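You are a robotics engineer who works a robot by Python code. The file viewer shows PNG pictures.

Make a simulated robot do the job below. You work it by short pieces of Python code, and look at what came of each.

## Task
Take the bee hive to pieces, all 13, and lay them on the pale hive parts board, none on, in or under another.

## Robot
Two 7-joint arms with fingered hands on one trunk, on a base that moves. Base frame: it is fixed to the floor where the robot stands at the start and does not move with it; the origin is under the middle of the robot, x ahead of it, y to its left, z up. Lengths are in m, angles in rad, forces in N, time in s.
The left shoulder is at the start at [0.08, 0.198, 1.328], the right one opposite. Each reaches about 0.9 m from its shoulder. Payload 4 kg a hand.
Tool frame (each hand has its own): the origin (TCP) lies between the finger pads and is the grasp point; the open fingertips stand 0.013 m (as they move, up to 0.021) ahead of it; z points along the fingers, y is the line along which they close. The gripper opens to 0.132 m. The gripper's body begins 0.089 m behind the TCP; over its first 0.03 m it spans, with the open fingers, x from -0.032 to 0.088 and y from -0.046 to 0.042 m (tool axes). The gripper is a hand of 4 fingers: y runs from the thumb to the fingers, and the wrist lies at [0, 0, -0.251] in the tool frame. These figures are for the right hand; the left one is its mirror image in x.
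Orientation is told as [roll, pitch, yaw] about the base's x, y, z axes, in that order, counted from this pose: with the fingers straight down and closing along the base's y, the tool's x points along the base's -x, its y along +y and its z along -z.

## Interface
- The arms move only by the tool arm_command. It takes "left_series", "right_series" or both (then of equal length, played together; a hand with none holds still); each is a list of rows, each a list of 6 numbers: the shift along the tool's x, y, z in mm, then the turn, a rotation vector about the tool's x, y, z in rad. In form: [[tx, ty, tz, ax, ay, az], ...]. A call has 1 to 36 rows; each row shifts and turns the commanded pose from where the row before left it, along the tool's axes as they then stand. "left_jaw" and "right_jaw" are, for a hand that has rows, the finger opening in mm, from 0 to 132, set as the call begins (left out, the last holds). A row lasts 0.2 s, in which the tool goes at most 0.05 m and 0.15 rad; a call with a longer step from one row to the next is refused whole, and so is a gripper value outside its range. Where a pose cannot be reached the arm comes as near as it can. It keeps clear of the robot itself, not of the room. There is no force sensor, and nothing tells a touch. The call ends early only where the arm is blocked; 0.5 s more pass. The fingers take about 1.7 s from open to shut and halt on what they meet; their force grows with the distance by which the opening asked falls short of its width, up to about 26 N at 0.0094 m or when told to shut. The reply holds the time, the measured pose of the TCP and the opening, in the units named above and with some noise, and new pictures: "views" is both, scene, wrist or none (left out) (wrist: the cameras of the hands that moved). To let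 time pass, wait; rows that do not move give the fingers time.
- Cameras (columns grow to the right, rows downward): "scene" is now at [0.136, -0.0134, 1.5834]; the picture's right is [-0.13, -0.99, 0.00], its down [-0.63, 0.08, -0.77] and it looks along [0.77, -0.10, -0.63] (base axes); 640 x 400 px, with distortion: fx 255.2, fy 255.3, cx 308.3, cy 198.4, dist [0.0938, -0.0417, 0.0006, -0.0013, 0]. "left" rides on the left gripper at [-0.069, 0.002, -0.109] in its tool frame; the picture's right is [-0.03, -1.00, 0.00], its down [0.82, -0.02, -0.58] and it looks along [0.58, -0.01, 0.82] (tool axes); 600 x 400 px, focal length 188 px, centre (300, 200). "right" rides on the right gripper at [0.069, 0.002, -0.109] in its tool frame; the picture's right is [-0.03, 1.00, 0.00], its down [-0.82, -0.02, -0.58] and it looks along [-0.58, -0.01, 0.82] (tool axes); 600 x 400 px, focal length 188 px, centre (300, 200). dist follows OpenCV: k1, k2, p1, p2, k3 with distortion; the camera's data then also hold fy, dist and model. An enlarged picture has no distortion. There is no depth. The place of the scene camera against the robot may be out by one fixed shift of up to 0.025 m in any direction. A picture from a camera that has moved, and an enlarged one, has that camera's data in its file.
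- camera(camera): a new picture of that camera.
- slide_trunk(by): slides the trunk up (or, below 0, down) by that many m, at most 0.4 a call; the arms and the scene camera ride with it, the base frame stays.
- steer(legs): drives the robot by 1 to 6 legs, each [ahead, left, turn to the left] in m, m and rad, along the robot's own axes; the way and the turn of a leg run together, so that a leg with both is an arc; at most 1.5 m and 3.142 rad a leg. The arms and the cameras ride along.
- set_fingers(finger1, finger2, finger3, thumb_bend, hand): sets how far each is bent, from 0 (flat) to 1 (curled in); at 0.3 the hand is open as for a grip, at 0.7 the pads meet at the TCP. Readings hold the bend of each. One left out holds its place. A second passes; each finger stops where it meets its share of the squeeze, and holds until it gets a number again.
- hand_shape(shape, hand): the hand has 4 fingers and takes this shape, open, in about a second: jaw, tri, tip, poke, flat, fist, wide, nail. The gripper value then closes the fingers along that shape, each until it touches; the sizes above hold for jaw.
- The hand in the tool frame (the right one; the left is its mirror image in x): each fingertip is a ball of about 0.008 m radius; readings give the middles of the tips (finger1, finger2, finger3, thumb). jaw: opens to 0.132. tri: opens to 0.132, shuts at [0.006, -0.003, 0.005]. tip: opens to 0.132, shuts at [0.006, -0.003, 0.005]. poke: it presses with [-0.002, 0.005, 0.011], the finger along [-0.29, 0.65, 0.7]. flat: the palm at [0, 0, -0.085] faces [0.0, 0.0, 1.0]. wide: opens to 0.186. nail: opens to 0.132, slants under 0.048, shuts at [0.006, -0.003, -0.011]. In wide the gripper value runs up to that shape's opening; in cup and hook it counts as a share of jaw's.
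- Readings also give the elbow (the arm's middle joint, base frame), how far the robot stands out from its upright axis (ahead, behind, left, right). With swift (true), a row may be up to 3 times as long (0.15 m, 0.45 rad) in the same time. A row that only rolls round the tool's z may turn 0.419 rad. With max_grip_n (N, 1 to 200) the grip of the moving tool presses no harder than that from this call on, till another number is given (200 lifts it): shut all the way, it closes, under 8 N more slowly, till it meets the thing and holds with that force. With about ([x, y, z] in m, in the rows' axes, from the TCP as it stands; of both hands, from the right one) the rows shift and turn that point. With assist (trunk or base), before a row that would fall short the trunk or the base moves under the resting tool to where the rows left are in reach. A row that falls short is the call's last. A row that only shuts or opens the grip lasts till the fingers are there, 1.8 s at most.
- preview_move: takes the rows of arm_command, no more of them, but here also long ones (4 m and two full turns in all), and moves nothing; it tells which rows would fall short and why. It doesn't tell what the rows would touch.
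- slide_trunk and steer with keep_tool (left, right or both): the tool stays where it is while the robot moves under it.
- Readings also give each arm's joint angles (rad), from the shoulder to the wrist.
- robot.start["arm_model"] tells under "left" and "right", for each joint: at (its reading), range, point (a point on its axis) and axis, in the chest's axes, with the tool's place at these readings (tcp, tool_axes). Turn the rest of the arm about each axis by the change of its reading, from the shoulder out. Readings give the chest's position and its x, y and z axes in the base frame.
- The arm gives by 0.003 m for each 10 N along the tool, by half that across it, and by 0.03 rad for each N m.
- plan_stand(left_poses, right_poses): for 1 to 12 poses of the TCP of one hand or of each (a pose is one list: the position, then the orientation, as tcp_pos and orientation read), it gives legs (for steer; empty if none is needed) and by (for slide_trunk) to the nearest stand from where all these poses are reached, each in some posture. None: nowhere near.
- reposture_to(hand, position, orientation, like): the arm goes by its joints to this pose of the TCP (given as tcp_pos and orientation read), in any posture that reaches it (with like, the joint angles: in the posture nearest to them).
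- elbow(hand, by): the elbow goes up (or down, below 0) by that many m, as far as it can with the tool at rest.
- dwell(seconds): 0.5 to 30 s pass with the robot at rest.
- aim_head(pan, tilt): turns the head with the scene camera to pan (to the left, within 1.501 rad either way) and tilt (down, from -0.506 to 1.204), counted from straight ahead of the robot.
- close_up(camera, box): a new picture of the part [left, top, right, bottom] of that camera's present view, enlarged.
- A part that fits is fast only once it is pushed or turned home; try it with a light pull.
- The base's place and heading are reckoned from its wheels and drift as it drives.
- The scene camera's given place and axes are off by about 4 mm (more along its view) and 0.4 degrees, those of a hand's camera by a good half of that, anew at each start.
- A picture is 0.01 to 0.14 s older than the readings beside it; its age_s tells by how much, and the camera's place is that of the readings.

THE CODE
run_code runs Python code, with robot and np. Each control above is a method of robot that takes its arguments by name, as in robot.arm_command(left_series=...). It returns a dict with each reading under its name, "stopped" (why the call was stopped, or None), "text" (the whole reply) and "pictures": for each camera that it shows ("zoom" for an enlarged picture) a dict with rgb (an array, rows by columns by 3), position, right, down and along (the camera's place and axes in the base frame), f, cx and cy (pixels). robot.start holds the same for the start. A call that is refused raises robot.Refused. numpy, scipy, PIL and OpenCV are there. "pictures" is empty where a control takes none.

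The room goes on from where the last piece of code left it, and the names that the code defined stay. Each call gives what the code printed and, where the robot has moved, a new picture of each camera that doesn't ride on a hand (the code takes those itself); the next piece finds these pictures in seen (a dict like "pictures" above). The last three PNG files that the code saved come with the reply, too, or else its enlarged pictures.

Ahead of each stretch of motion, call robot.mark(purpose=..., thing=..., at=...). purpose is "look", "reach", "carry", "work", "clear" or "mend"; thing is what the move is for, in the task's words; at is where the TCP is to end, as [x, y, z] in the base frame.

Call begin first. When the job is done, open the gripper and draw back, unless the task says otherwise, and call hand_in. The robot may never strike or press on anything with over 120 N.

Request:
begin()

```text
The code runs in /workdir/runs/start0.
time_s: 0.0
left_tcp_pos: [0.3543, 0.1571, 0.9867]
left_orientation: [0.0, 0.0, 0.0]
left_finger_gap: 0.1321
left_shape: jaw
left_bend: [0.3, 0.3, 0.3, 0.3]
left_fingertips: [[-0.0171, 0.0742, 0.0051], [0.0182, 0.0737, 0.005], [0.018, -0.074, 0.0048], [-0.0173, -0.0737, 0.0046]]
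left_joint angles: [-0.147, -0.995, 1.66, 1.396, 1.847, 2.861, -2.719]
left_elbow: [0.07, 0.2025, 1.1252]
right_tcp_pos: [0.3374, -0.1928, 0.9883]
right_orientation: [0.0, 0.0, -0.001]
right_finger_gap: 0.1319
right_shape: jaw
right_bend: [0.3, 0.3, 0.3, 0.3]
right_fingertips: [[0.0188, 0.0742, 0.0057], [-0.0176, 0.0738, 0.0048], [-0.018, -0.0736, 0.0048], [0.0176, -0.0742, 0.005]]
right_joint angles: [-0.019, -1.103, 1.66, 1.497, 1.871, 2.834, 0.318]
right_elbow: [0.0477, -0.1982, 1.1336]
trunk travel left (down, up): [-0.737, 0.103]
robot x, y, heading: [-0.0012, -0.0003, 0.003]
stands out: [0.45, 0.275, 0.278, 0.276]
chest position: [0.0003, 0.0003, 1.3273]
chest axes: [[1.0, 0.0, -0.0007], [0.0, 1.0, 0.0001], [0.0007, -0.0001, 1.0]]
head pan, tilt: [-0.126, 0.686]
at 0 s; pictures: scene
```

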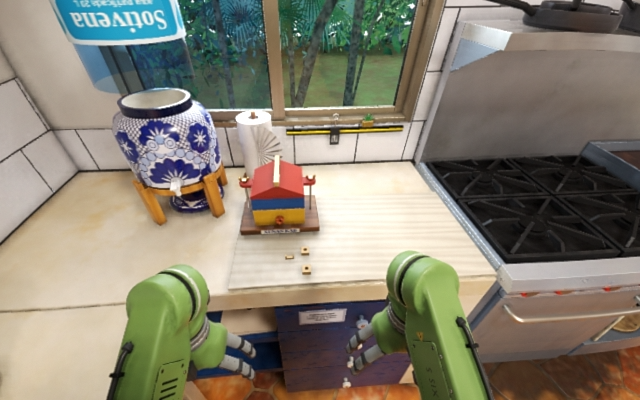

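```python
import json
print({k:v for k,v in robot.start.items() if k not in ('pictures',)})
from PIL import Image
r=robot.close_up(camera="scene", box=[220,140,340,240])
z=r['pictures']['zoom']
print({k:v for k,v in z.items() if k!='rgb'}, z['rgb'].shape)
Image.fromarray(z['rgb']).save('z1.png')
r=robot.close_up(camera="scene", box=[220,200,360,300])
Image.fromarray(r['pictures']['zoom']['rgb']).save('z2.png')
r=robot.close_up(camera="scene", box=[280,290,380,350])
Image.fromarray(r['pictures']['zoom']['rgb']).save('z3.png')
```

```text
{'stopped': None, 'text': 'time_s: 0.0\nleft_tcp_pos: [0.3543, 0.1571, 0.9867]\nleft_orientation: [0.0, 0.0, 0.0]\nleft_finger_gap: 0.1321\nleft_shape: jaw\nleft_bend: [0.3, 0.3, 0.3, 0.3]\nleft_fingertips: [[-0.0171, 0.0742, 0.0051], [0.0182, 0.0737, 0.005], [0.018, -0.074, 0.0048], [-0.0173, -0.0737, 0.0046]]\nleft_joint angles: [-0.147, -0.995, 1.66, 1.396, 1.847, 2.861, -2.719]\nleft_elbow: [0.07, 0.2025, 1.1252]\nright_tcp_pos: [0.3374, -0.1928, 0.9883]\nright_orientation: [0.0, 0.0, -0.001]\nright_finger_gap: 0.1319\nright_shape: jaw\nright_bend: [0.3, 0.3, 0.3, 0.3]\nright_fingertips: [[0.0188, 0.0742, 0.0057], [-0.0176, 0.0738, 0.0048], [-0.018, -0.0736, 0.0048], [0.0176, -0.0742, 0.005]]\nright_joint angles: [-0.019, -1.103, 1.66, 1.497, 1.871, 2.834, 0.318]\nright_elbow: [0.0477, -0.1982, 1.1336]\ntrunk travel left (down, up): [-0.737, 0.103]\nrobot x, y, heading: [-0.0012, -0.0003, 0.003]\nstands out: [0.45, 0.275, 0.278, 0.276]\nchest position: [0.0003, 0.0003, 1.3273]\nchest axes: [[1.0, 0.0, -0.0007], [0.0, 1.0, 0.0001], [0.0007, -0.0001, 1.0]]\nhead pan, tilt: [-0.126, 0.686]', 'time_s': 0.0, 'left_tcp_pos': [0.3543, 0.1571, 0.9867], 'left_orientation': [0.0, 0.0, 0.0], 'left_finger_gap': 0.1321, 'left_shape': 'jaw', 'left_bend':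 [0.3, 0.3, 0.3, 0.3], 'left_fingertips': [[-0.0171, 0.0742, 0.0051], [0.0182, 0.0737, 0.005], [0.018, -0.074, 0.0048], [-0.0173, -0.0737, 0.0046]], 'left_joint angles': [-0.147, -0.995, 1.66, 1.396, 1.847, 2.861, -2.719], 'left_elbow': [0.07, 0.2025, 1.1252], 'right_tcp_pos': [0.3374, -0.1928, 0.9883], 'right_orientation': [0.0, 0.0, -0.001], 'right_finger_gap': 0.1319, 'right_shape': 'jaw', 'right_bend': [0.3, 0.3, 0.3, 0.3], 'right_fingertips': [[0.0188, 0.0742, 0.0057], [-0.0176, 0.0738, 0.0048], [-0.018, -0.0736, 0.0048], [0.0176, -0.0742, 0.005]], 'right_joint angles': [-0.019, -1.103, 1.66, 1.497, 1.871, 2.834, 0.318], 'right_elbow': [0.0477, -0.1982, 1.1336], 'trunk travel left (down, up)': [-0.737, 0.103], 'robot x, y, heading': [-0.0012, -0.0003, 0.003], 'stands out': [0.45, 0.275, 0.278, 0.276], 'chest position': [0.0003, 0.0003, 1.3273], 'chest axes': [[1.0, 0.0, -0.0007], [0.0, 1.0, 0.0001], [0.0007, -0.0001, 1.0]], 'head pan, tilt': [-0.126, 0.686], 'arm_model': {'left': {'at': [-0.14626, -0.99536, 1.65998, 1.39661, 1.84726, 2.8599, -2.71887], 'range': [[-1.8675, 1.8675], [-1.15192, 2.16421], [-0.45379, 1.65806], [0.03491, 2.56563], [-2.86234, 2.86234], [-2.86234, 2.86234], [-3.00197, 3.00197]], 'point': [[0.079, 0.1976, 0.1002], [0.0791, 0.1976, 0.0002], [-0.0602, 0.2181, -0.0913], [0.0704, 0.1989, -0.2012], [0.1724, 0.1839, -0.1869], [0.3534, 0.1572, -0.0891], [0.3535, 0.1572, -0.1591]], 'axis': [[-0.0007, 0.0001, 1.0], [-0.1458, -0.9893, 0.0], [-0.1458, -0.9893, 0.0], [-0.1458, -0.9893, 0.0], [-0.8724, 0.1285, -0.4716], [-0.7906, 0.3553, 0.4987], [-0.0017, 0.0004, 1.0]], 'slides': [False, False, False, False, False, False, False], 'tcp': [0.3538, 0.1571, -0.3404], 'tool_axes': [[-1.0, -0.0001, -0.0017], [-0.0001, 1.0, -0.0004], [0.0017, -0.0004, -1.0]]},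 'right': {'at': [-0.01833, -1.10322, 1.65998, 1.49749, 1.87047, 2.83511, 0.318], 'range': [[-1.8675, 1.8675], [-1.15192, 2.16421], [-0.45379, 1.65806], [0.03491, 2.56563], [-2.86234, 2.86234], [-2.86234, 2.86234], [-3.00197, 3.00197]], 'point': [[0.079, -0.1975, 0.1003], [0.0791, -0.1975, 0.0002], [-0.0708, -0.2002, -0.0756], [0.0486, -0.198, -0.199], [0.1518, -0.1961, -0.1855], [0.3354, -0.1927, -0.0889], [0.3355, -0.1927, -0.1589]], 'axis': [[0.0007, -0.0001, -1.0], [0.0184, -0.9998, 0.0001], [0.0184, -0.9998, 0.0001], [0.0184, -0.9998, 0.0001], [0.8849, 0.0163, 0.4655], [0.823, 0.2707, -0.4995], [0.0009, 0.0, -1.0]], 'slides': [False, False, False, False, False, False, False], 'tcp': [0.3356, -0.1928, -0.3402], 'tool_axes': [[-1.0, 0.0, -0.0009], [0.0, 1.0, 0.0], [0.0009, 0.0, -1.0]]}}}
{'position': array([ 0.136 , -0.0134,  1.5834]), 'right': array([-0.1256, -0.9921,  0.    ]), 'down': array([-0.629 ,  0.0796, -0.7733]), 'along': array([ 0.7672, -0.0971, -0.6341]), 'f': 1018.0, 'cx': 430.8, 'cy': 231.5, 'age_s': 0.044} (397, 640, 3)
at 0 s; pictures: z1.png, z2.png, z3.png
```

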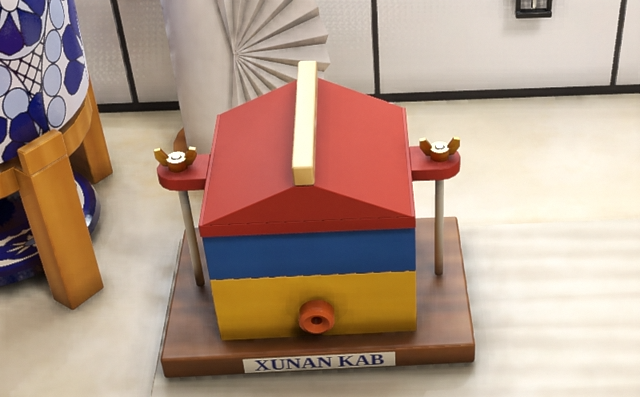

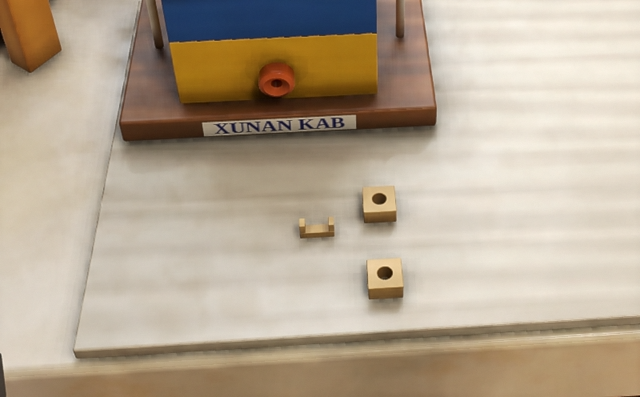

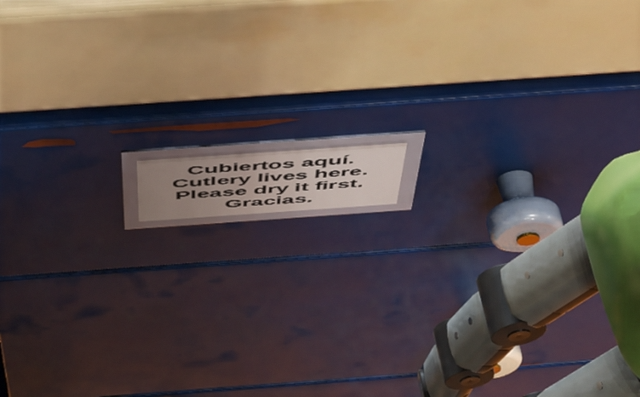

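```python
def zoom(box, name, cam="scene"):
    r=robot.close_up(camera=cam, box=box)
    z=r['pictures']['zoom']
    Image.fromarray(z['rgb']).save(name)
    return z
za=zoom([232,160,288,200],'z1.png')
zb=zoom([280,160,336,200],'z2.png')
zc=zoom([270,235,334,285],'z3.png')
for z in (za,zb,zc): print({k:v for k,v in z.items() if k!='rgb'}, z['rgb'].shape)
```

```text
{'position': array([ 0.136 , -0.0134,  1.5834]), 'right': array([-0.1256, -0.9921,  0.    ]), 'down': array([-0.629 ,  0.0796, -0.7733]), 'along': array([ 0.7672, -0.0971, -0.6341]), 'f': 2535.0, 'cx': 796.1, 'cy': 380.5, 'age_s': 0.044} (397, 640, 3)
{'position': array([ 0.136 , -0.0134,  1.5834]), 'right': array([-0.1256, -0.9921,  0.    ]), 'down': array([-0.629 ,  0.0796, -0.7733]), 'along': array([ 0.7672, -0.0971, -0.6341]), 'f': 2535.0, 'cx': 322.9, 'cy': 380.5, 'age_s': 0.044} (397, 640, 3)
{'position': array([ 0.136 , -0.0134,  1.5834]), 'right': array([-0.1256, -0.9921,  0.    ]), 'down': array([-0.629 ,  0.0796, -0.7733]), 'along': array([ 0.7672, -0.0971, -0.6341]), 'f': 2057.3, 'cx': 370.5, 'cy': -293.7, 'age_s': 0.044} (397, 640, 3)
at 0 s; pictures: z1.png, z2.png, z3.png
```

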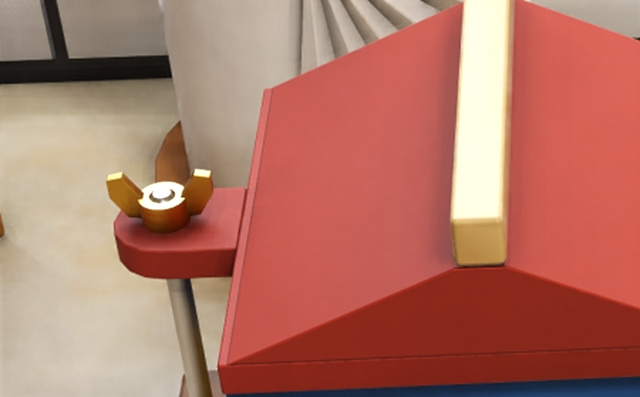

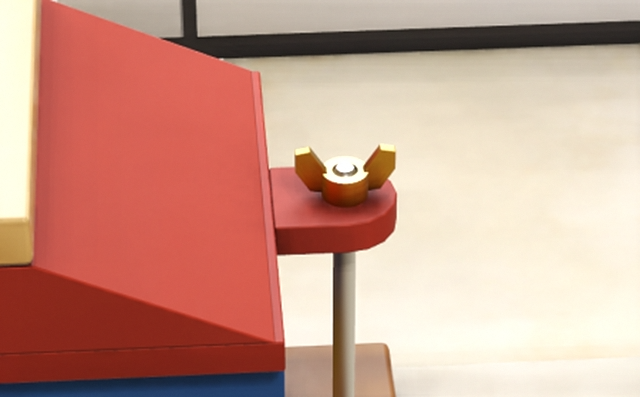

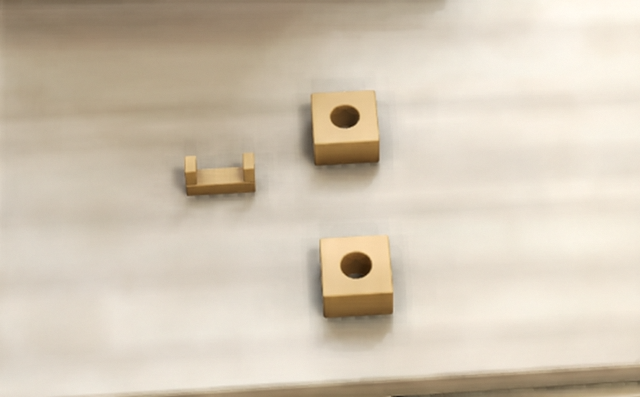

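```python
def cam(c,name=None):
    r=robot.camera(camera=c)
    z=r['pictures'][c]
    if name: Image.fromarray(z['rgb']).save(name)
    return z
L0=cam('left','l.png'); R0=cam('right','r.png')
for z in (L0,R0): print({k:v for k,v in z.items() if k!='rgb'}, z['rgb'].shape)
zd=zoom([215,140,515,320],'z1.png')
print({k:v for k,v in zd.items() if k!='rgb'}, zd['rgb'].shape)
S0=robot.start['pictures']['scene']
print({k:v for k,v in S0.items() if k!='rgb'})
```

```text
{'position': array([0.4228, 0.1594, 1.0965]), 'right': array([ 0.0251, -0.9997,  0.002 ]), 'down': array([-0.8158, -0.0193,  0.578 ]), 'along': array([-0.5778, -0.0162, -0.8161]), 'f': 188.0, 'cx': 300.0, 'cy': 200.0, 'age_s': 0.041} (400, 600, 3)
{'position': array([ 0.2667, -0.1918,  1.0972]), 'right': array([0.025 , 0.9997, 0.0013]), 'down': array([ 0.8166, -0.0212,  0.5768]), 'along': array([ 0.5766, -0.0134, -0.8169]), 'f': 188.0, 'cx': 300.0, 'cy': 200.0, 'age_s': 0.033} (400, 600, 3)
{'position': array([ 0.136 , -0.0134,  1.5834]), 'right': array([-0.1256, -0.9921,  0.    ]), 'down': array([-0.629 ,  0.0796, -0.7733]), 'along': array([ 0.7672, -0.0971, -0.6341]), 'f': 561.5, 'cx': 202.3, 'cy': 131.2, 'age_s': 0.044} (397, 640, 3)
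{'position': array([ 0.136 , -0.0134,  1.5834]), 'right': array([-0.1256, -0.9921,  0.    ]), 'down': array([-0.629 ,  0.0796, -0.7733]), 'along': array([ 0.7672, -0.0971, -0.6341]), 'f': 255.2, 'cx': 308.3, 'cy': 198.4, 'fy': 255.3, 'dist': array([ 0.0938, -0.0417,  0.0006, -0.0013,  0.    ]), 'model': 'radial', 'age_s': 0.044}
at 0 s; pictures: l.png, r.png, z1.png
```

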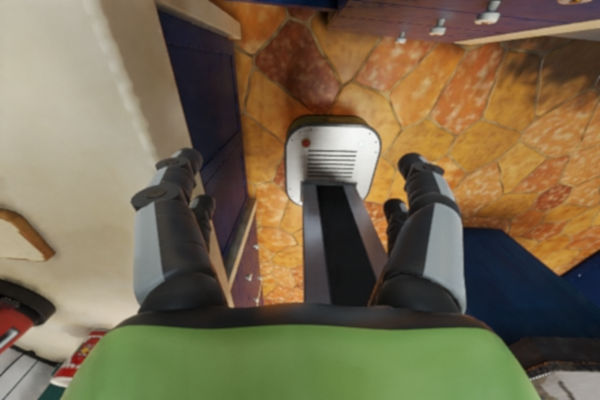

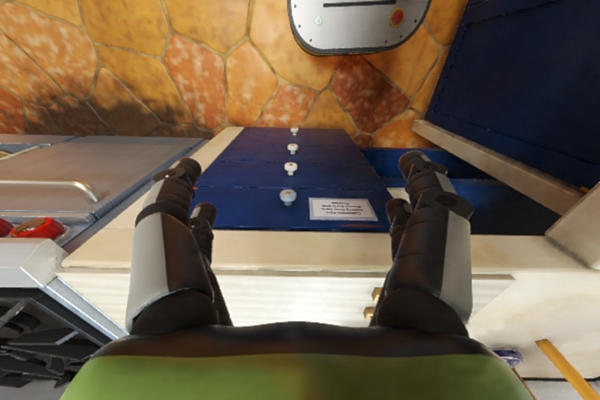

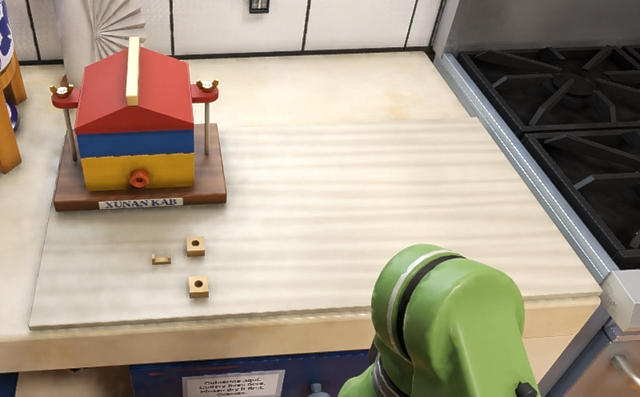

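```python
import cv2
from scipy.spatial.transform import Rotation as Rot
def ray(p,u,v):
    if 'dist' in p and p.get('dist') is not None:
        K=np.array([[p['f'],0,p['cx']],[0,p.get('fy',p['f']),p['cy']],[0,0,1]])
        x,y=cv2.undistortPoints(np.array([[[u,v]]],float),K,np.array(p['dist'],float))[0,0]
    else:
        x=(u-p['cx'])/p['f']; y=(v-p['cy'])/p['f']
    d=np.array(p['right'])*x+np.array(p['down'])*y+np.array(p['along'])
    return np.array(p['position'],float), d/np.linalg.norm(d)
def onz(p,u,v,z):
    o,d=ray(p,u,v); return o+d*(z-o[2])/d[2]
def onplane(p,u,v,pt,n):
    o,d=ray(p,u,v); n=np.array(n,float); return o+d*np.dot(np.array(pt)-o,n)/np.dot(d,n)
def tri(*obs):
    A=np.zeros((3,3)); b=np.zeros(3); rs=[]
    for p,u,v in obs:
        o,d=ray(p,u,v); M=np.eye(3)-np.outer(d,d); A+=M; b+=M@o; rs.append((o,d))
    X=np.linalg.solve(A,b)
    return X,[round(float(np.linalg.norm(np.cross(X-o,d))),4) for o,d in rs]
def proj(p,X):
    X=np.array(X,float)-p['position']
    x,y,z=X@p['right'],X@p['down'],X@p['along']
    x/=z;y/=z
    if 'dist' in p and p.get('dist') is not None:
        k1,k2,p1,p2,k3=p['dist']; r2=x*x+y*y; s=1+k1*r2+k2*r2*r2+k3*r2**3
        x,y=x*s+2*p1*x*y+p2*(r2+2*x*x), y*s+p1*(r2+2*y*y)+2*p2*x*y
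    return np.array([p['cx']+p['f']*x,p['cy']+p.get('fy',p['f'])*y])
np.set_printoptions(precision=4,suppress=True,linewidth=160)
ra=zoom([330,260,420,330],'z1.png','right')
rb=zoom([450,240,560,330],'z2.png','right')
rc=zoom([30,220,150,320],'z3.png','right')
for z in (ra,rb,rc): print({k:v for k,v in z.items() if k!='rgb'}, z['rgb'].shape)
```

```text
{'position': array([ 0.2667, -0.1918,  1.0972]), 'right': array([0.025 , 0.9997, 0.0013]), 'down': array([ 0.8166, -0.0212,  0.5768]), 'along': array([ 0.5766, -0.0134, -0.8169]), 'f': 1074.4, 'cx': -128.6, 'cy': -342.9, 'age_s': 0.033} (400, 600, 3)
{'position': array([ 0.2667, -0.1918,  1.0972]), 'right': array([0.025 , 0.9997, 0.0013]), 'down': array([ 0.8166, -0.0212,  0.5768]), 'along': array([ 0.5766, -0.0134, -0.8169]), 'f': 835.6, 'cx': -611.1, 'cy': -177.8, 'age_s': 0.033} (400, 600, 3)
{'position': array([ 0.2667, -0.1918,  1.0972]), 'right': array([0.025 , 0.9997, 0.0013]), 'down': array([ 0.8166, -0.0212,  0.5768]), 'along': array([ 0.5766, -0.0134, -0.8169]), 'f': 752.1, 'cx': 1140.0, 'cy': -80.0, 'age_s': 0.033} (400, 600, 3)
at 0 s; pictures: z1.png, z2.png, z3.png
```

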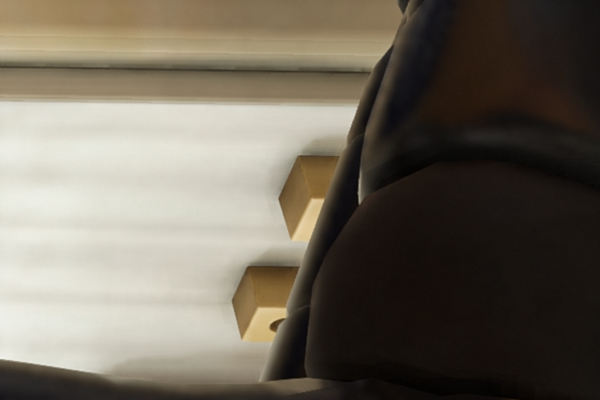

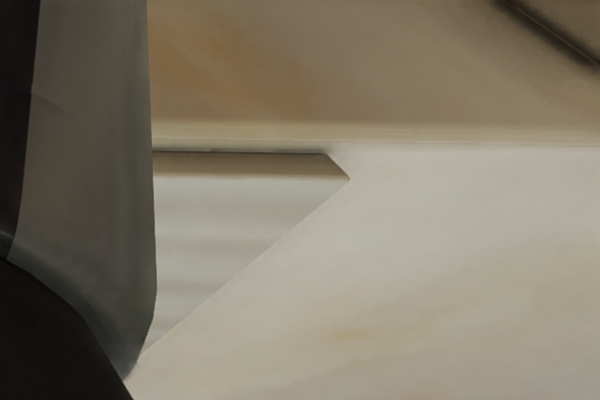

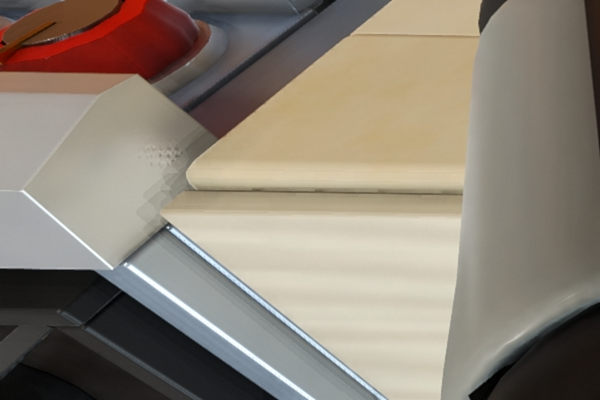

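```python
print('near blk bottom NR',tri((zc,392,313),(ra,298,156)))
print('near blk top NR',tri((zc,393,292),(ra,279,200)))
print('near blk top FR',tri((zc,388,236),(ra,292,239)))
print('far blk bottom NR',tri((zc,379,161),(ra,246,266)))
print('far blk top NR',tri((zc,379,140),(ra,232,300)))
print('far blk top FR',tri((zc,375,91),(ra,242,340)))
ze=zoom([215,270,263,300],'z1.png')
zf=zoom([470,255,518,285],'z2.png')
zg=zoom([370,180,466,240],'z3.png')
```

```text
near blk bottom NR (array([ 0.5775, -0.0749,  0.9233]), [0.0036, 0.0036])
near blk top NR (array([ 0.5848, -0.0787,  0.93  ]), [0.0, 0.0])
near blk top FR (array([ 0.6025, -0.0761,  0.9355]), [0.0042, 0.0042])
far blk bottom NR (array([ 0.6483, -0.0783,  0.9218]), [0.0045, 0.0045])
far blk top NR (array([ 0.6565, -0.0812,  0.9272]), [0.0019, 0.0019])
far blk top FR (array([ 0.6732, -0.0794,  0.9346]), [0.005, 0.005])
at 0 s; pictures: z1.png, z2.png, z3.png
```

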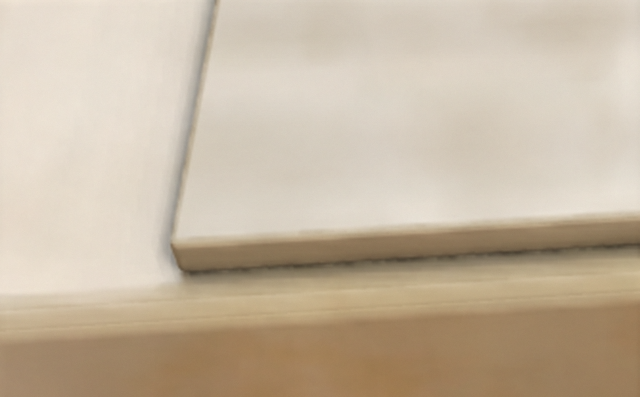

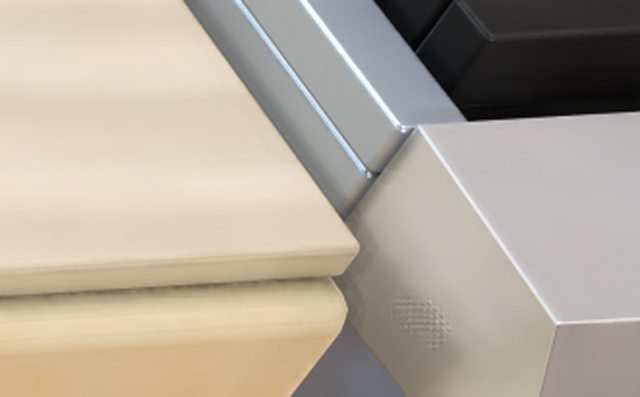

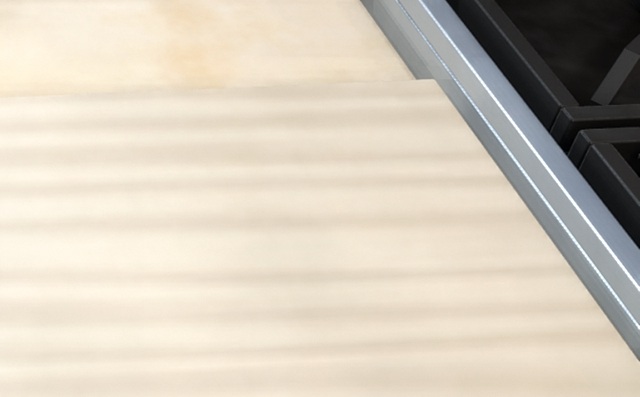

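```python
print('NL top',tri((ze,172,243),(rb,350,178)))
print('NL bot',tri((ze,183,270),(rb,328,154)))
print('NR top',tri((zf,359,247),(rc,161,212)))
for zz in (0.91,0.92):
    print(zz,'NL',onz(ze,172,243,zz),onz(rb,350,178,zz),'NR',onz(zf,359,247,zz),onz(rc,161,212,zz),'FR',onz(zg,435,79,zz))
    print('blk', onz(zc,392,313,zz),onz(ra,298,156,zz), onz(zc,379,161,zz),onz(ra,246,266,zz))
zh=zoom([230,160,330,240],'z1.png')
print({k:v for k,v in zh.items() if k!='rgb'})
zi=zoom([255,205,305,238],'z2.png')
```

```text
NL top (array([0.568 , 0.1624, 0.9184]), [0.0015, 0.0015])
NL bot (array([0.5669, 0.1618, 0.9092]), [0.0017, 0.0017])
NR top (array([ 0.5421, -0.6321,  0.9018]), [0.0094, 0.0094])
0.91 NL [0.5751 0.1641 0.91  ] [0.5798 0.1786 0.91  ] NR [ 0.5296 -0.6298  0.91  ] [ 0.5378 -0.6083  0.91  ] FR [ 0.9266 -0.6535  0.91  ]
blk [ 0.5893 -0.079   0.91  ] [ 0.5963 -0.0643  0.91  ] [ 0.661  -0.0833  0.91  ] [ 0.6675 -0.0682  0.91  ]
0.92 NL [0.5686 0.1614 0.92  ] [0.5631 0.1588 0.92  ] NR [ 0.5237 -0.6207  0.92  ] [ 0.5233 -0.586   0.92  ] FR [ 0.9148 -0.644   0.92  ]
blk [ 0.5826 -0.078   0.92  ] [ 0.5787 -0.0711  0.92  ] [ 0.6532 -0.0823  0.92  ] [ 0.6461 -0.0748  0.92  ]
{'position': array([ 0.136 , -0.0134,  1.5834]), 'right': array([-0.1256, -0.9921,  0.    ]), 'down': array([-0.629 ,  0.0796, -0.7733]), 'along': array([ 0.7672, -0.0971, -0.6341]), 'f': 1268.9, 'cx': 458.7, 'cy': 190.4, 'age_s': 0.044}
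at 0 s; pictures: z1.png, z2.png
```

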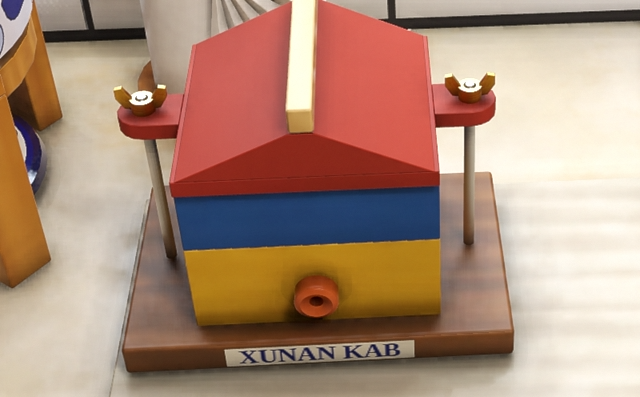

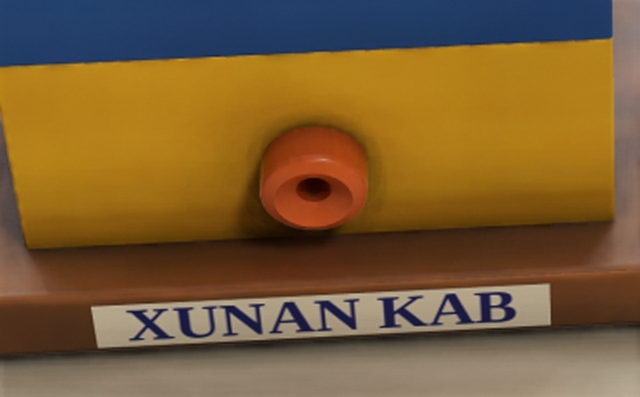

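```python
def Rtool(o):
    R0=np.diag([-1.,1,-1])
    return Rot.from_euler('xyz',o).as_matrix()@R0
def tips(st,h):
    R=Rtool(st[h+'_orientation']); return np.array(st[h+'_tcp_pos'])+np.array(st[h+'_fingertips'])@R.T
st=robot.start
zr=zoom([335,315,415,385],'z1.png'); zl=zoom([195,315,275,390],'z2.png')
from PIL import ImageDraw
for z,h,n in ((zr,'right','z1.png'),(zl,'left','z2.png')):
    im=Image.fromarray(z['rgb']); d=ImageDraw.Draw(im)
    for t in tips(st,h):
        u,v=proj(z,t); print(h,t,u,v); r_=0.008*z['f']/np.dot(t-z['position'],z['along'])
        d.ellipse([u-r_,v-r_,u+r_,v+r_],outline=(255,0,0))
    im.save(n)
for n,(u,v) in dict(NLb=(127,371),NRb=(512,353)).items(): print(n,onz(zh,u,v,0.917))
```

```text
right [ 0.3187 -0.1186  0.9826] 165.450005621812 302.55715378337607
right [ 0.3551 -0.119   0.9835] 142.69618974950862 190.033522651691
right [ 0.3553 -0.2664  0.9835] 526.3140489586912 136.4527897941217
right [ 0.3197 -0.267   0.9833] 569.900683248575 239.71017462646557
left [0.3714 0.2313 0.9816] -4.721754576913099 259.93276494614827
left [0.3361 0.2308 0.9817] -29.125517571018463 368.4863074261698
left [0.3363 0.0831 0.9819] 387.4893288550314 308.6501969636711
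left [0.3716 0.0834 0.9821] 391.2480959892379 205.4713985863824
NLb [0.7723 0.142  0.917 ]
NRb [ 0.7553 -0.1303  0.917 ]
at 0 s; pictures: z1.png, z2.png
```

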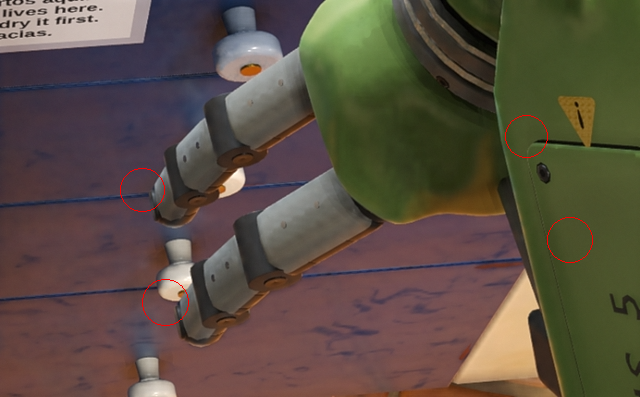

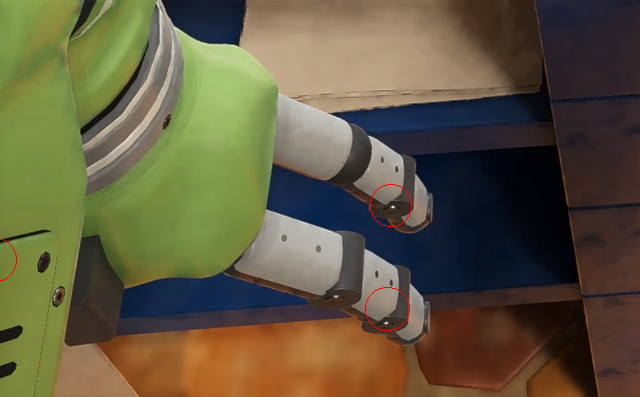

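```python
from scipy.optimize import least_squares
tr=tips(st,'right'); tl=tips(st,'left')
known=[(zr,tr[0],(201,323)),(zr,tr[1],(176,205)),(zl,tl[2],(406,324)),(zl,tl[3],(410,211))]
pairs=[((zc,392,313),(ra,298,156)),((zc,393,292),(ra,279,200)),((zc,388,236),(ra,292,239)),((zc,379,161),(ra,246,266)),((zc,379,140),(ra,232,300)),((zc,375,91),(ra,242,340)),((ze,172,243),(rb,350,178)),((ze,183,270),(rb,328,154)),((zf,359,247),(rc,161,212))]
def adj(p,sh,rv=(0,0,0)):
    q=dict(p); q['position']=np.array(p['position'])+sh; R=Rot.from_rotvec(rv).as_matrix()
    for k in ('right','down','along'): q[k]=R@np.array(p[k])
    return q
def res(x):
    r=[]
    for p,X,uv in known:
        q=adj(p,x[:3],x[3:6]); r+=list((proj(q,X)-uv)/4)
    for (p,u,v),(p2,u2,v2) in pairs:
        o,d=ray(adj(p,x[:3],x[3:6]),u,v); o2,d2=ray(adj(p2,x[6:9],x[9:12]),u2,v2)
        n=np.cross(d,d2); r.append(np.dot(o-o2,n)/np.linalg.norm(n)/0.002)
    r+=list(x[:3]/0.015)+list(x[3:6]/0.005)+list(x[6:9]/0.002)+list(x[9:12]/0.003)
    return np.array(r)
s=least_squares(res,np.zeros(12)); print(s.x, s.fun)
X=s.x
for (p,u,v),(p2,u2,v2) in pairs:
    print(tri((adj(p,X[:3],X[3:6]),u,v),(adj(p2,X[6:9],X[9:12]),u2,v2)))
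```

```text
[ 0.0087  0.0085 -0.0103 -0.0021 -0.0009  0.0072 -0.0005  0.001  -0.0004  0.0008  0.0005 -0.0014] [-0.2898 -0.3982 -0.1202  0.0419  0.0684 -0.4901 -0.0331  1.1948  0.7479 -3.1622  0.9118  0.794  -2.0158  0.9167  0.5596  0.7859  0.5905  0.5787  0.5641
 -0.6895 -0.4159 -0.1804  1.4314 -0.2564  0.4928 -0.1813  0.2768  0.168  -0.4539]
(array([ 0.5893, -0.0668,  0.9139]), [0.0007, 0.0007])
(array([ 0.5963, -0.0708,  0.9212]), [0.0032, 0.0032])
(array([ 0.6138, -0.0682,  0.9271]), [0.0009, 0.0009])
(array([ 0.66  , -0.0705,  0.9133]), [0.0008, 0.0008])
(array([ 0.6678, -0.0736,  0.9192]), [0.002, 0.002])
(array([ 0.6843, -0.0717,  0.927 ]), [0.0009, 0.0009])
(array([0.573 , 0.1706, 0.9143]), [0.0006, 0.0006])
(array([0.572 , 0.1701, 0.9049]), [0.0008, 0.0008])
(array([ 0.5412, -0.6156,  0.9056]), [0.0006, 0.0006])
at 0 s; pictures: none, as the robot has not moved
```

```python
SH=X[:3].copy(); RV=X[3:6].copy()
def C(p): return adj(p,SH,RV)
ZB=0.912
h=C(zh)
NL=onz(h,127,371,ZB); NR=onz(h,512,353,ZB); print(NL,NR,np.linalg.norm(NL-NR))
ey=(NL-NR)/np.linalg.norm(NL-NR); ex=np.array([ey[1],-ey[0],0]); print('yaw',np.arctan2(ex[1],ex[0]))
print('base top NL',onplane(h,123,348,NL,ex),'NR',onplane(h,514,331,NL,ex))
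zt=onplane(h,514,331,NL,ex)[2]
for n,uv in dict(FR=(491,173),rodL=(171,257),rodR=(468,243),yNL=(198,325),yNR=(440,314)).items(): print(n,onz(h,*uv,zt))
yNL=onz(h,198,325,zt)
for n,uv in dict(ybL=(184,251),ybR=(440,239),btL=(174,197),btR=(439,187),rL=(170,183),rR=(439,174),apex=(300,133),ridge_top=(299,111)).items(): print(n,onplane(h,*uv,yNL,ex))
rodL=onz(h,171,255,zt); rodR=onz(h,468,241,zt); print(rodL,rodR,np.linalg.norm(rodL-rodR))
print('nutL top',onplane(C(za),162,193,rodL,ex),'wings',onplane(C(za),114,176,rodL,ex),onplane(C(za),203,173,rodL,ex))
print('nutR top',onplane(C(zb),345,167,rodR,ex),'wings',onplane(C(zb),302,149,rodR,ex),onplane(C(zb),388,147,rodR,ex))
for n,(p,u,v) in dict(NL=(ze,172,243),NR=(zf,359,247),FR=(zg,435,79)).items(): print('board',n,onz(C(p),u,v,ZB))
for n,uv in dict(b1=(356,264),b2=(345,117),cr=(220,176)).items(): print(n,onz(C(zc),*uv,ZB+0.014))
```

```text
[0.7756 0.1524 0.912 ] [ 0.7611 -0.118   0.912 ] 0.2708034282952177
yaw -0.053321622713595467
base top NL [0.7755 0.1514 0.9351] NR [ 0.7611 -0.1187  0.9342]
FR [ 0.939  -0.1273  0.9342]
rodL [0.867  0.124  0.9342]
rodR [ 0.8568 -0.0982  0.9342]
yNL [0.7928 0.1012 0.9342]
yNR [ 0.7838 -0.0691  0.9342]
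ybL [0.7928 0.1016 1.0042]
ybR [ 0.7837 -0.0696  1.0053]
btL [0.7928 0.1017 1.051 ]
btR [ 0.7837 -0.0693  1.0506]
rL [0.7929 0.1026 1.0627]
rR [ 0.7837 -0.0693  1.0614]
apex [0.7883 0.0172 1.0985]
ridge_top [0.7883 0.0165 1.1154]
[0.8692 0.1241 0.9342] [ 0.859  -0.0985  0.9342] 0.22286463200020495
nutL top [0.8692 0.1238 1.0786] wings [0.87   0.1385 1.0862] [0.8684 0.1089 1.0861]
nutR top [ 0.859  -0.0988  1.0785] wings [ 0.8598 -0.084   1.0865] [ 0.8582 -0.1134  1.0861]
board NL [0.5751 0.171  0.912 ]
board NR [ 0.5369 -0.6101  0.912 ]
board FR [ 0.9282 -0.631   0.912 ]
b1 [ 0.6043 -0.0556  0.926 ]
b2 [ 0.674  -0.0591  0.926 ]
cr [ 0.6507 -0.0077  0.926 ]
at 0 s; pictures: none, as the robot has not moved
```

```python
print('red button',tri((L0,305,143),(R0,398,17)))
zz=tri((L0,305,143),(R0,398,17))[0][2]
print('base front',onz(L0,335,116,zz),onz(R0,360,55,zz),onz(L0,335,116,zz-0.1),onz(R0,360,55,zz-0.1))
S=C(S0)
print('knob1',tri((S,362,323),(R0,288,197)),'knob2',tri((S,355,342),(R0,291,168)))
print('cab bottom',onz(R0,290,128,0.0),onz(R0,290,128,0.1))
print('towel base left',onz(h,138,82,0.92), 'top', [onz(S,252,117,z) for z in (1.15,1.18,1.21)])
print('stand legs',onz(S,161,223,0.902),onz(S,219,215,0.902),onz(h,52,123,0.902))
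print('wall',onz(S,300,164,0.902),onz(S,400,161,0.902))
for kw in [dict(left_poses=[[0.869,0.124,1.085,0,0,1.52],[0.869,0.124,1.12,0,0,3.0],[0.64,0.1,0.92,0,0,1.5]],right_poses=[[0.859,-0.0985,1.085,0,0,-1.6],[0.86,0.012,1.2,0,0,0],[0.86,0.012,0.95,0,0,0],[0.86,-0.52,0.95,0,0,0],[0.62,-0.52,0.95,0,0,0]])]:
    r=robot.plan_stand(**kw); print(r['text'])
```

```text
red button (array([0.1432, 0.1287, 0.2598]), [0.0013, 0.0013])
base front [0.2603 0.0085 0.2598] [0.2367 0.022  0.2598] [ 0.2408 -0.0095  0.1598] [0.2331 0.0475 0.1598]
knob1 (array([ 0.5198, -0.2267,  0.7255]), [0.0004, 0.0004]) knob2 (array([ 0.5366, -0.2286,  0.5375]), [0.0031, 0.0031])
cab bottom [ 0.5442 -0.2536  0.    ] [ 0.5189 -0.248   0.1   ]
towel base left [1.1251 0.1697 0.92  ] top [array([1.2211, 0.1035, 1.15  ]), array([1.1448, 0.0959, 1.18  ]), array([1.0685, 0.0882, 1.21  ])]
stand legs [0.8816 0.4426 0.902 ] [0.8997 0.2454 0.902 ] [1.0955 0.2458 0.902 ]
wall [ 1.2314 -0.0945  0.902 ] [ 1.1988 -0.5935  0.902 ]
legs: None
by: None
at 0 s; pictures: scene
```

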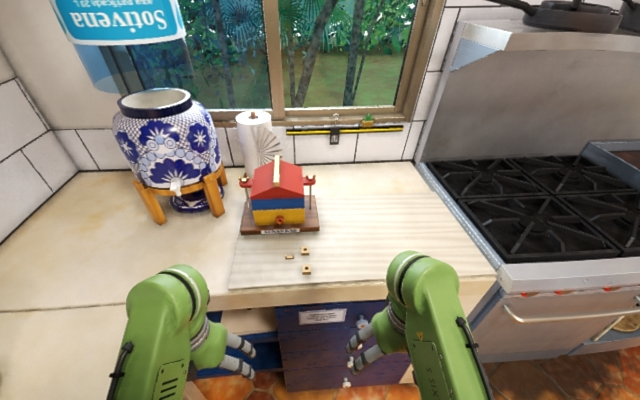

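```python
AM=robot.start['arm_model']
def fk(hand,q,pts=False):
    m=AM[hand]; T=np.eye(4); P=[]
    for i in range(7):
        a=np.array(m['axis'][i]); a=a/np.linalg.norm(a); p=np.array(m['point'][i])
        P.append(T[:3,:3]@p+T[:3,3])
        R=Rot.from_rotvec(a*(q[i]-m['at'][i])).as_matrix(); Ti=np.eye(4); Ti[:3,:3]=R; Ti[:3,3]=p-R@p
        T=T@Ti
    p=T[:3,:3]@np.array(m['tcp'])+T[:3,3]; R=T[:3,:3]@np.array(m['tool_axes']).T
    return (p,R,np.array(P)) if pts else (p,R)
def ik(hand,p,R,chest,q0,head=0.0):
    Rc=Rot.from_euler('z',head).as_matrix(); pl=Rc.T@(np.array(p)-chest); Rl=Rc.T@R
    lo,hi=np.array(AM[hand]['range']).T
    q0=np.clip(q0,lo+1e-3,hi-1e-3)
    def f(q):
        a,b=fk(hand,q); return np.r_[(a-pl)*10,Rot.from_matrix(b@Rl.T).as_rotvec(),0.003*(q-q0)]
    s=least_squares(f,q0,bounds=(lo,hi)); return s.x,np.linalg.norm(s.fun[:3])/10,np.linalg.norm(s.fun[3:6])
qR=np.array(st['right_joint angles']); qL=np.array(st['left_joint angles'])
print(fk('right',qR),fk('left',qL))
for chest in ([0.21,-0.10,1.327],[0.23,-0.12,1.327]):
    chest=np.array(chest); print(chest)
    for hand,p,yaw in [('left',[0.869,0.124,1.085],1.52),('left',[0.869,0.124,1.2],1.52),('right',[0.859,-0.0985,1.085],-1.6),('right',[0.86,0.012,1.11],0),('right',[0.86,0.012,1.25],0),('right',[0.86,0.012,0.95],0),('right',[0.85,-0.52,0.97],0),('right',[0.62,-0.52,0.95],0),('left',[0.62,0.1,0.92],3.14),('right',[0.62,-0.1,0.92],0)]:
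        q,ep,er=ik(hand,p,Rtool([0,0,yaw]),chest,qL+[0,0,0,0,0,0,yaw] if hand=='left' else qR-[0,0,0,0,0,0,yaw]); print(hand,p,q,round(ep,4),round(er,3))
```

```text
(array([ 0.3357, -0.1927, -0.3403]), array([[-1.    , -0.0015,  0.0009],
       [-0.0015,  1.    , -0.0004],
       [-0.0009, -0.0004, -1.    ]])) (array([ 0.3537,  0.1567, -0.3405]), array([[-1.    ,  0.0001,  0.0011],
       [ 0.0001,  1.    , -0.001 ],
       [-0.0011, -0.001 , -1.    ]]))
[ 0.21  -0.1    1.327]
left [0.869, 0.124, 1.085] [ 0.0455  0.7993  0.7042  0.5204  1.9623  2.7343 -1.2755] 0.0 0.0
left [0.869, 0.124, 1.2] [ 0.0455  1.0839  0.8317  0.1445  1.8446  2.8623 -1.3931] 0.0 0.0
right [0.859, -0.0985, 1.085] [-0.3355  0.9743  0.4539  0.5618  2.0437  2.6411  2.4083] 0.0 0.0
right [0.86, 0.012, 1.11] [-0.4966  1.6178 -0.2057  0.3308  2.3956  2.1503  1.3211] 0.0005 0.012
right [0.86, 0.012, 1.25] [-0.4965  1.839  -0.2109  0.3295  2.2443  2.3828  1.1698] 0.0036 0.089
right [0.86, 0.012, 0.95] [-0.4967  1.3735 -0.2104  0.3296  2.6094  1.7344  1.5349] 0.0021 0.051
right [0.85, -0.52, 0.97] [0.3777 0.8514 0.395  0.5194 2.3614 2.2055 0.4131] 0.0 0.0
right [0.62, -0.52, 0.95] [ 0.592  -0.3552  1.3839  0.9472  2.0722  2.6061 -0.0904] 0.0 0.0
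left [0.62, 0.1, 0.92] [ 0.0071 -0.6263  1.3145  1.2865  2.0745  2.6036  0.495 ] 0.0 0.0
right [0.62, -0.1, 0.92] [-0.5381 -0.3003  1.0822  1.2315  1.9901  2.7035  0.9572] 0.0 0.0
[ 0.23  -0.12   1.327]
left [0.869, 0.124, 1.085] [ 0.0827  0.6773  0.8697  0.499   1.896   2.8073 -1.379 ] 0.0 0.0
left [0.869, 0.124, 1.2] [ 0.0826  0.9836  1.0347  0.0418  1.8446  2.8623 -1.4303] 0.0 0.0
right [0.859, -0.0985, 1.085] [-0.3786  0.8919  0.5403  0.5936  1.9575  2.7403  2.3651] 0.0 0.0
right [0.86, 0.012, 1.11] [-0.5388  1.4368 -0.0009  0.393   2.2937  2.3112  1.2615] 0.0 0.0
right [0.86, 0.012, 1.25] [-0.5387  1.8399 -0.2106  0.3295  2.2081  2.433   1.1758] 0.0026 0.064
right [0.86, 0.012, 0.95] [-0.5389  1.3725 -0.2091  0.33    2.5936  1.7697  1.5613] 0.001 0.025
right [0.85, -0.52, 0.97] [0.3583 0.6615 0.5806 0.5978 2.2797 2.331  0.3508] 0.0 0.0
right [0.62, -0.52, 0.95] [ 0.5774 -0.5054  1.4614  1.0237  2.0644  2.6155 -0.0835] 0.0 0.0
left [0.62, 0.1, 0.92] [ 0.0718 -0.7204  1.3436  1.3471  2.0832  2.593   0.4391] 0.0 0.0
right [0.62, -0.1, 0.92] [-0.6104 -0.3164  1.0732  1.2661  1.9656  2.7313  1.005 ] 0.0 0.0
at 0 s; pictures: none, as the robot has not moved
```

```python
print('knob3',tri((S,350,364),(R0,292,148)),'knob4',tri((S,347,384),(R0,294,131)))
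print('left counter edge',onz(L0,155,2,0.902),onz(L0,225,280,0.902))
robot.mark(purpose="reach",thing="bee hive",at=[0.562,-0.243,0.988])
r=robot.steer(legs=[[0.225,-0.05,0.0]]); print(r['text']); st=r
```

```text
knob3 (array([ 0.5359, -0.2302,  0.3424]), [0.0011, 0.0011]) knob4 (array([ 0.5094, -0.2248,  0.1933]), [0.0001, 0.0001])
left counter edge [0.4585 0.2651 0.902 ] [0.1043 0.2869 0.902 ]
time_s: 2.4
left_tcp_pos: [0.578, 0.1085, 0.9863]
left_orientation: [0.0, 0.001, 0.0]
left_finger_gap: 0.1321
left_shape: jaw
left_bend: [0.3, 0.3, 0.3, 0.3]
left_fingertips: [[-0.0171, 0.0742, 0.0051], [0.0182, 0.0737, 0.005], [0.018, -0.074, 0.0048], [-0.0173, -0.0737, 0.0046]]
left_joint angles: [-0.147, -0.995, 1.662, 1.395, 1.847, 2.861, -2.719]
left_elbow: [0.2918, 0.1524, 1.1262]
right_tcp_pos: [0.5594, -0.2432, 0.9869]
right_orientation: [0.0, 0.002, -0.001]
right_finger_gap: 0.1319
right_shape: jaw
right_bend: [0.3, 0.3, 0.3, 0.3]
right_fingertips: [[0.0188, 0.0742, 0.0057], [-0.0176, 0.0738, 0.0048], [-0.018, -0.0736, 0.0048], [0.0176, -0.0742, 0.005]]
right_joint angles: [-0.017, -1.103, 1.663, 1.494, 1.869, 2.836, 0.316]
right_elbow: [0.269, -0.248, 1.1298]
trunk travel left (down, up): [-0.737, 0.103]
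robot x, y, heading: [0.2219, -0.0489, -0.001]
stands out: [0.451, 0.275, 0.277, 0.276]
chest position: [0.2244, -0.0497, 1.3274]
chest axes: [[1.0, 0.0005, -0.0022], [-0.0005, 1.0, 0.0005], [0.0022, -0.0004, 1.0]]
head pan, tilt: [-0.126, 0.686]
at 2 s; pictures: scene
```

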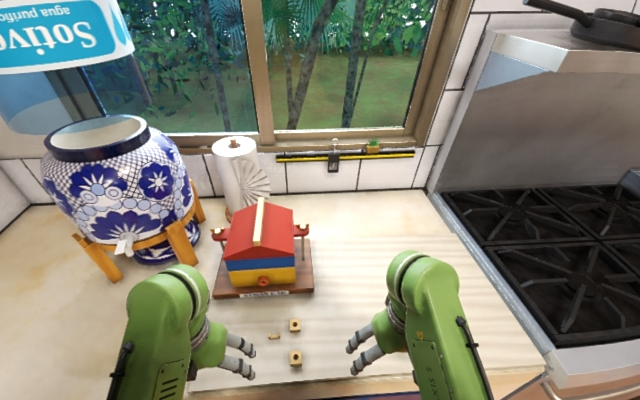

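```python
S1=seen['scene']; print({k:v for k,v in S1.items() if k!='rgb'})
z1a=zoom([200,215,248,245],'z1.png'); z1b=zoom([280,215,328,245],'z2.png'); z1c=zoom([190,190,340,305],'z3.png')
```

```text
{'position': array([ 0.3595, -0.0625,  1.5832]), 'right': array([-0.1251, -0.9921, -0.0002]), 'down': array([-0.6302,  0.0796, -0.7723]), 'along': array([ 0.7663, -0.0965, -0.6352]), 'f': 255.2, 'cx': 308.3, 'cy': 198.4, 'fy': 255.3, 'dist': array([ 0.0938, -0.0417,  0.0006, -0.0013,  0.    ]), 'model': 'radial', 'age_s': 0.031}
at 2 s; pictures: z1.png, z2.png, z3.png
```

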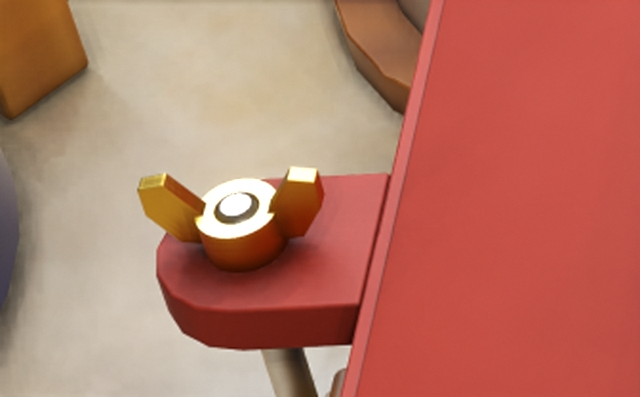

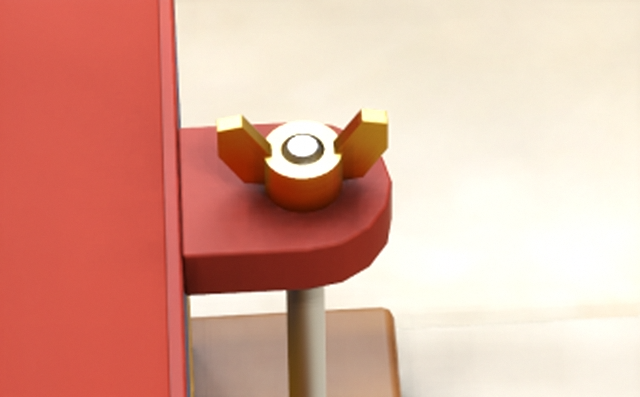

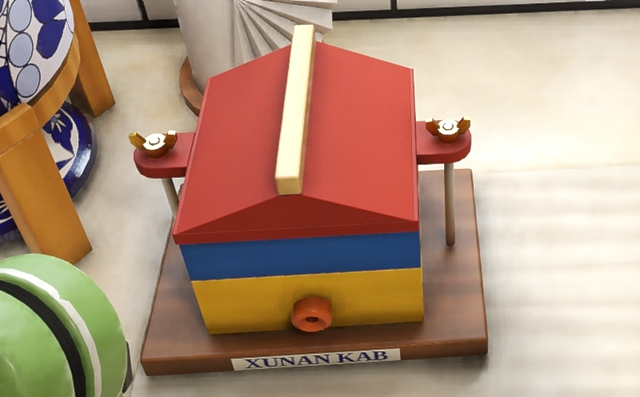

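```python
L1=cam('left','l.png'); R1=cam('right','r.png'); z1d=zoom([255,310,335,375],'z1.png')
```

```text
at 2 s; pictures: l.png, r.png, z1.png
```

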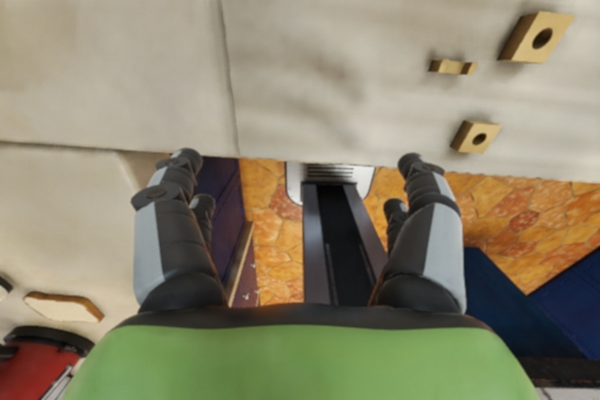

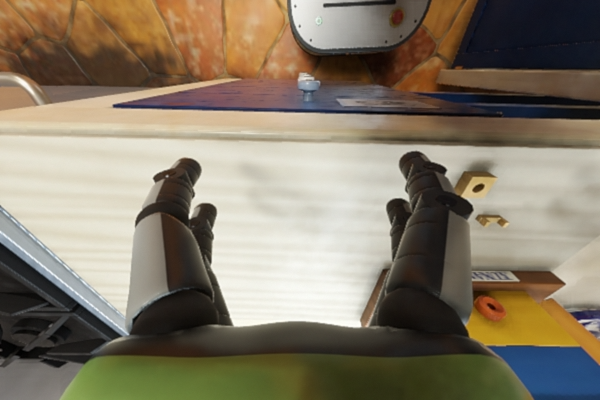

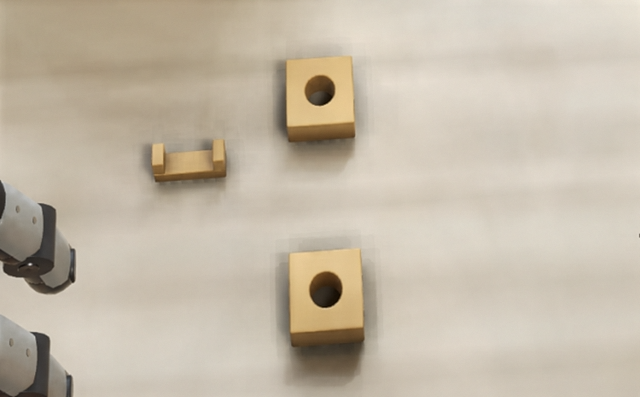

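```python
l1a=zoom([410,0,590,160],'z1.png','left'); r1a=zoom([440,160,530,235],'z2.png','right'); r1b=zoom([455,260,575,350],'z3.png','right')
```

```text
at 2 s; pictures: z1.png, z2.png, z3.png
```

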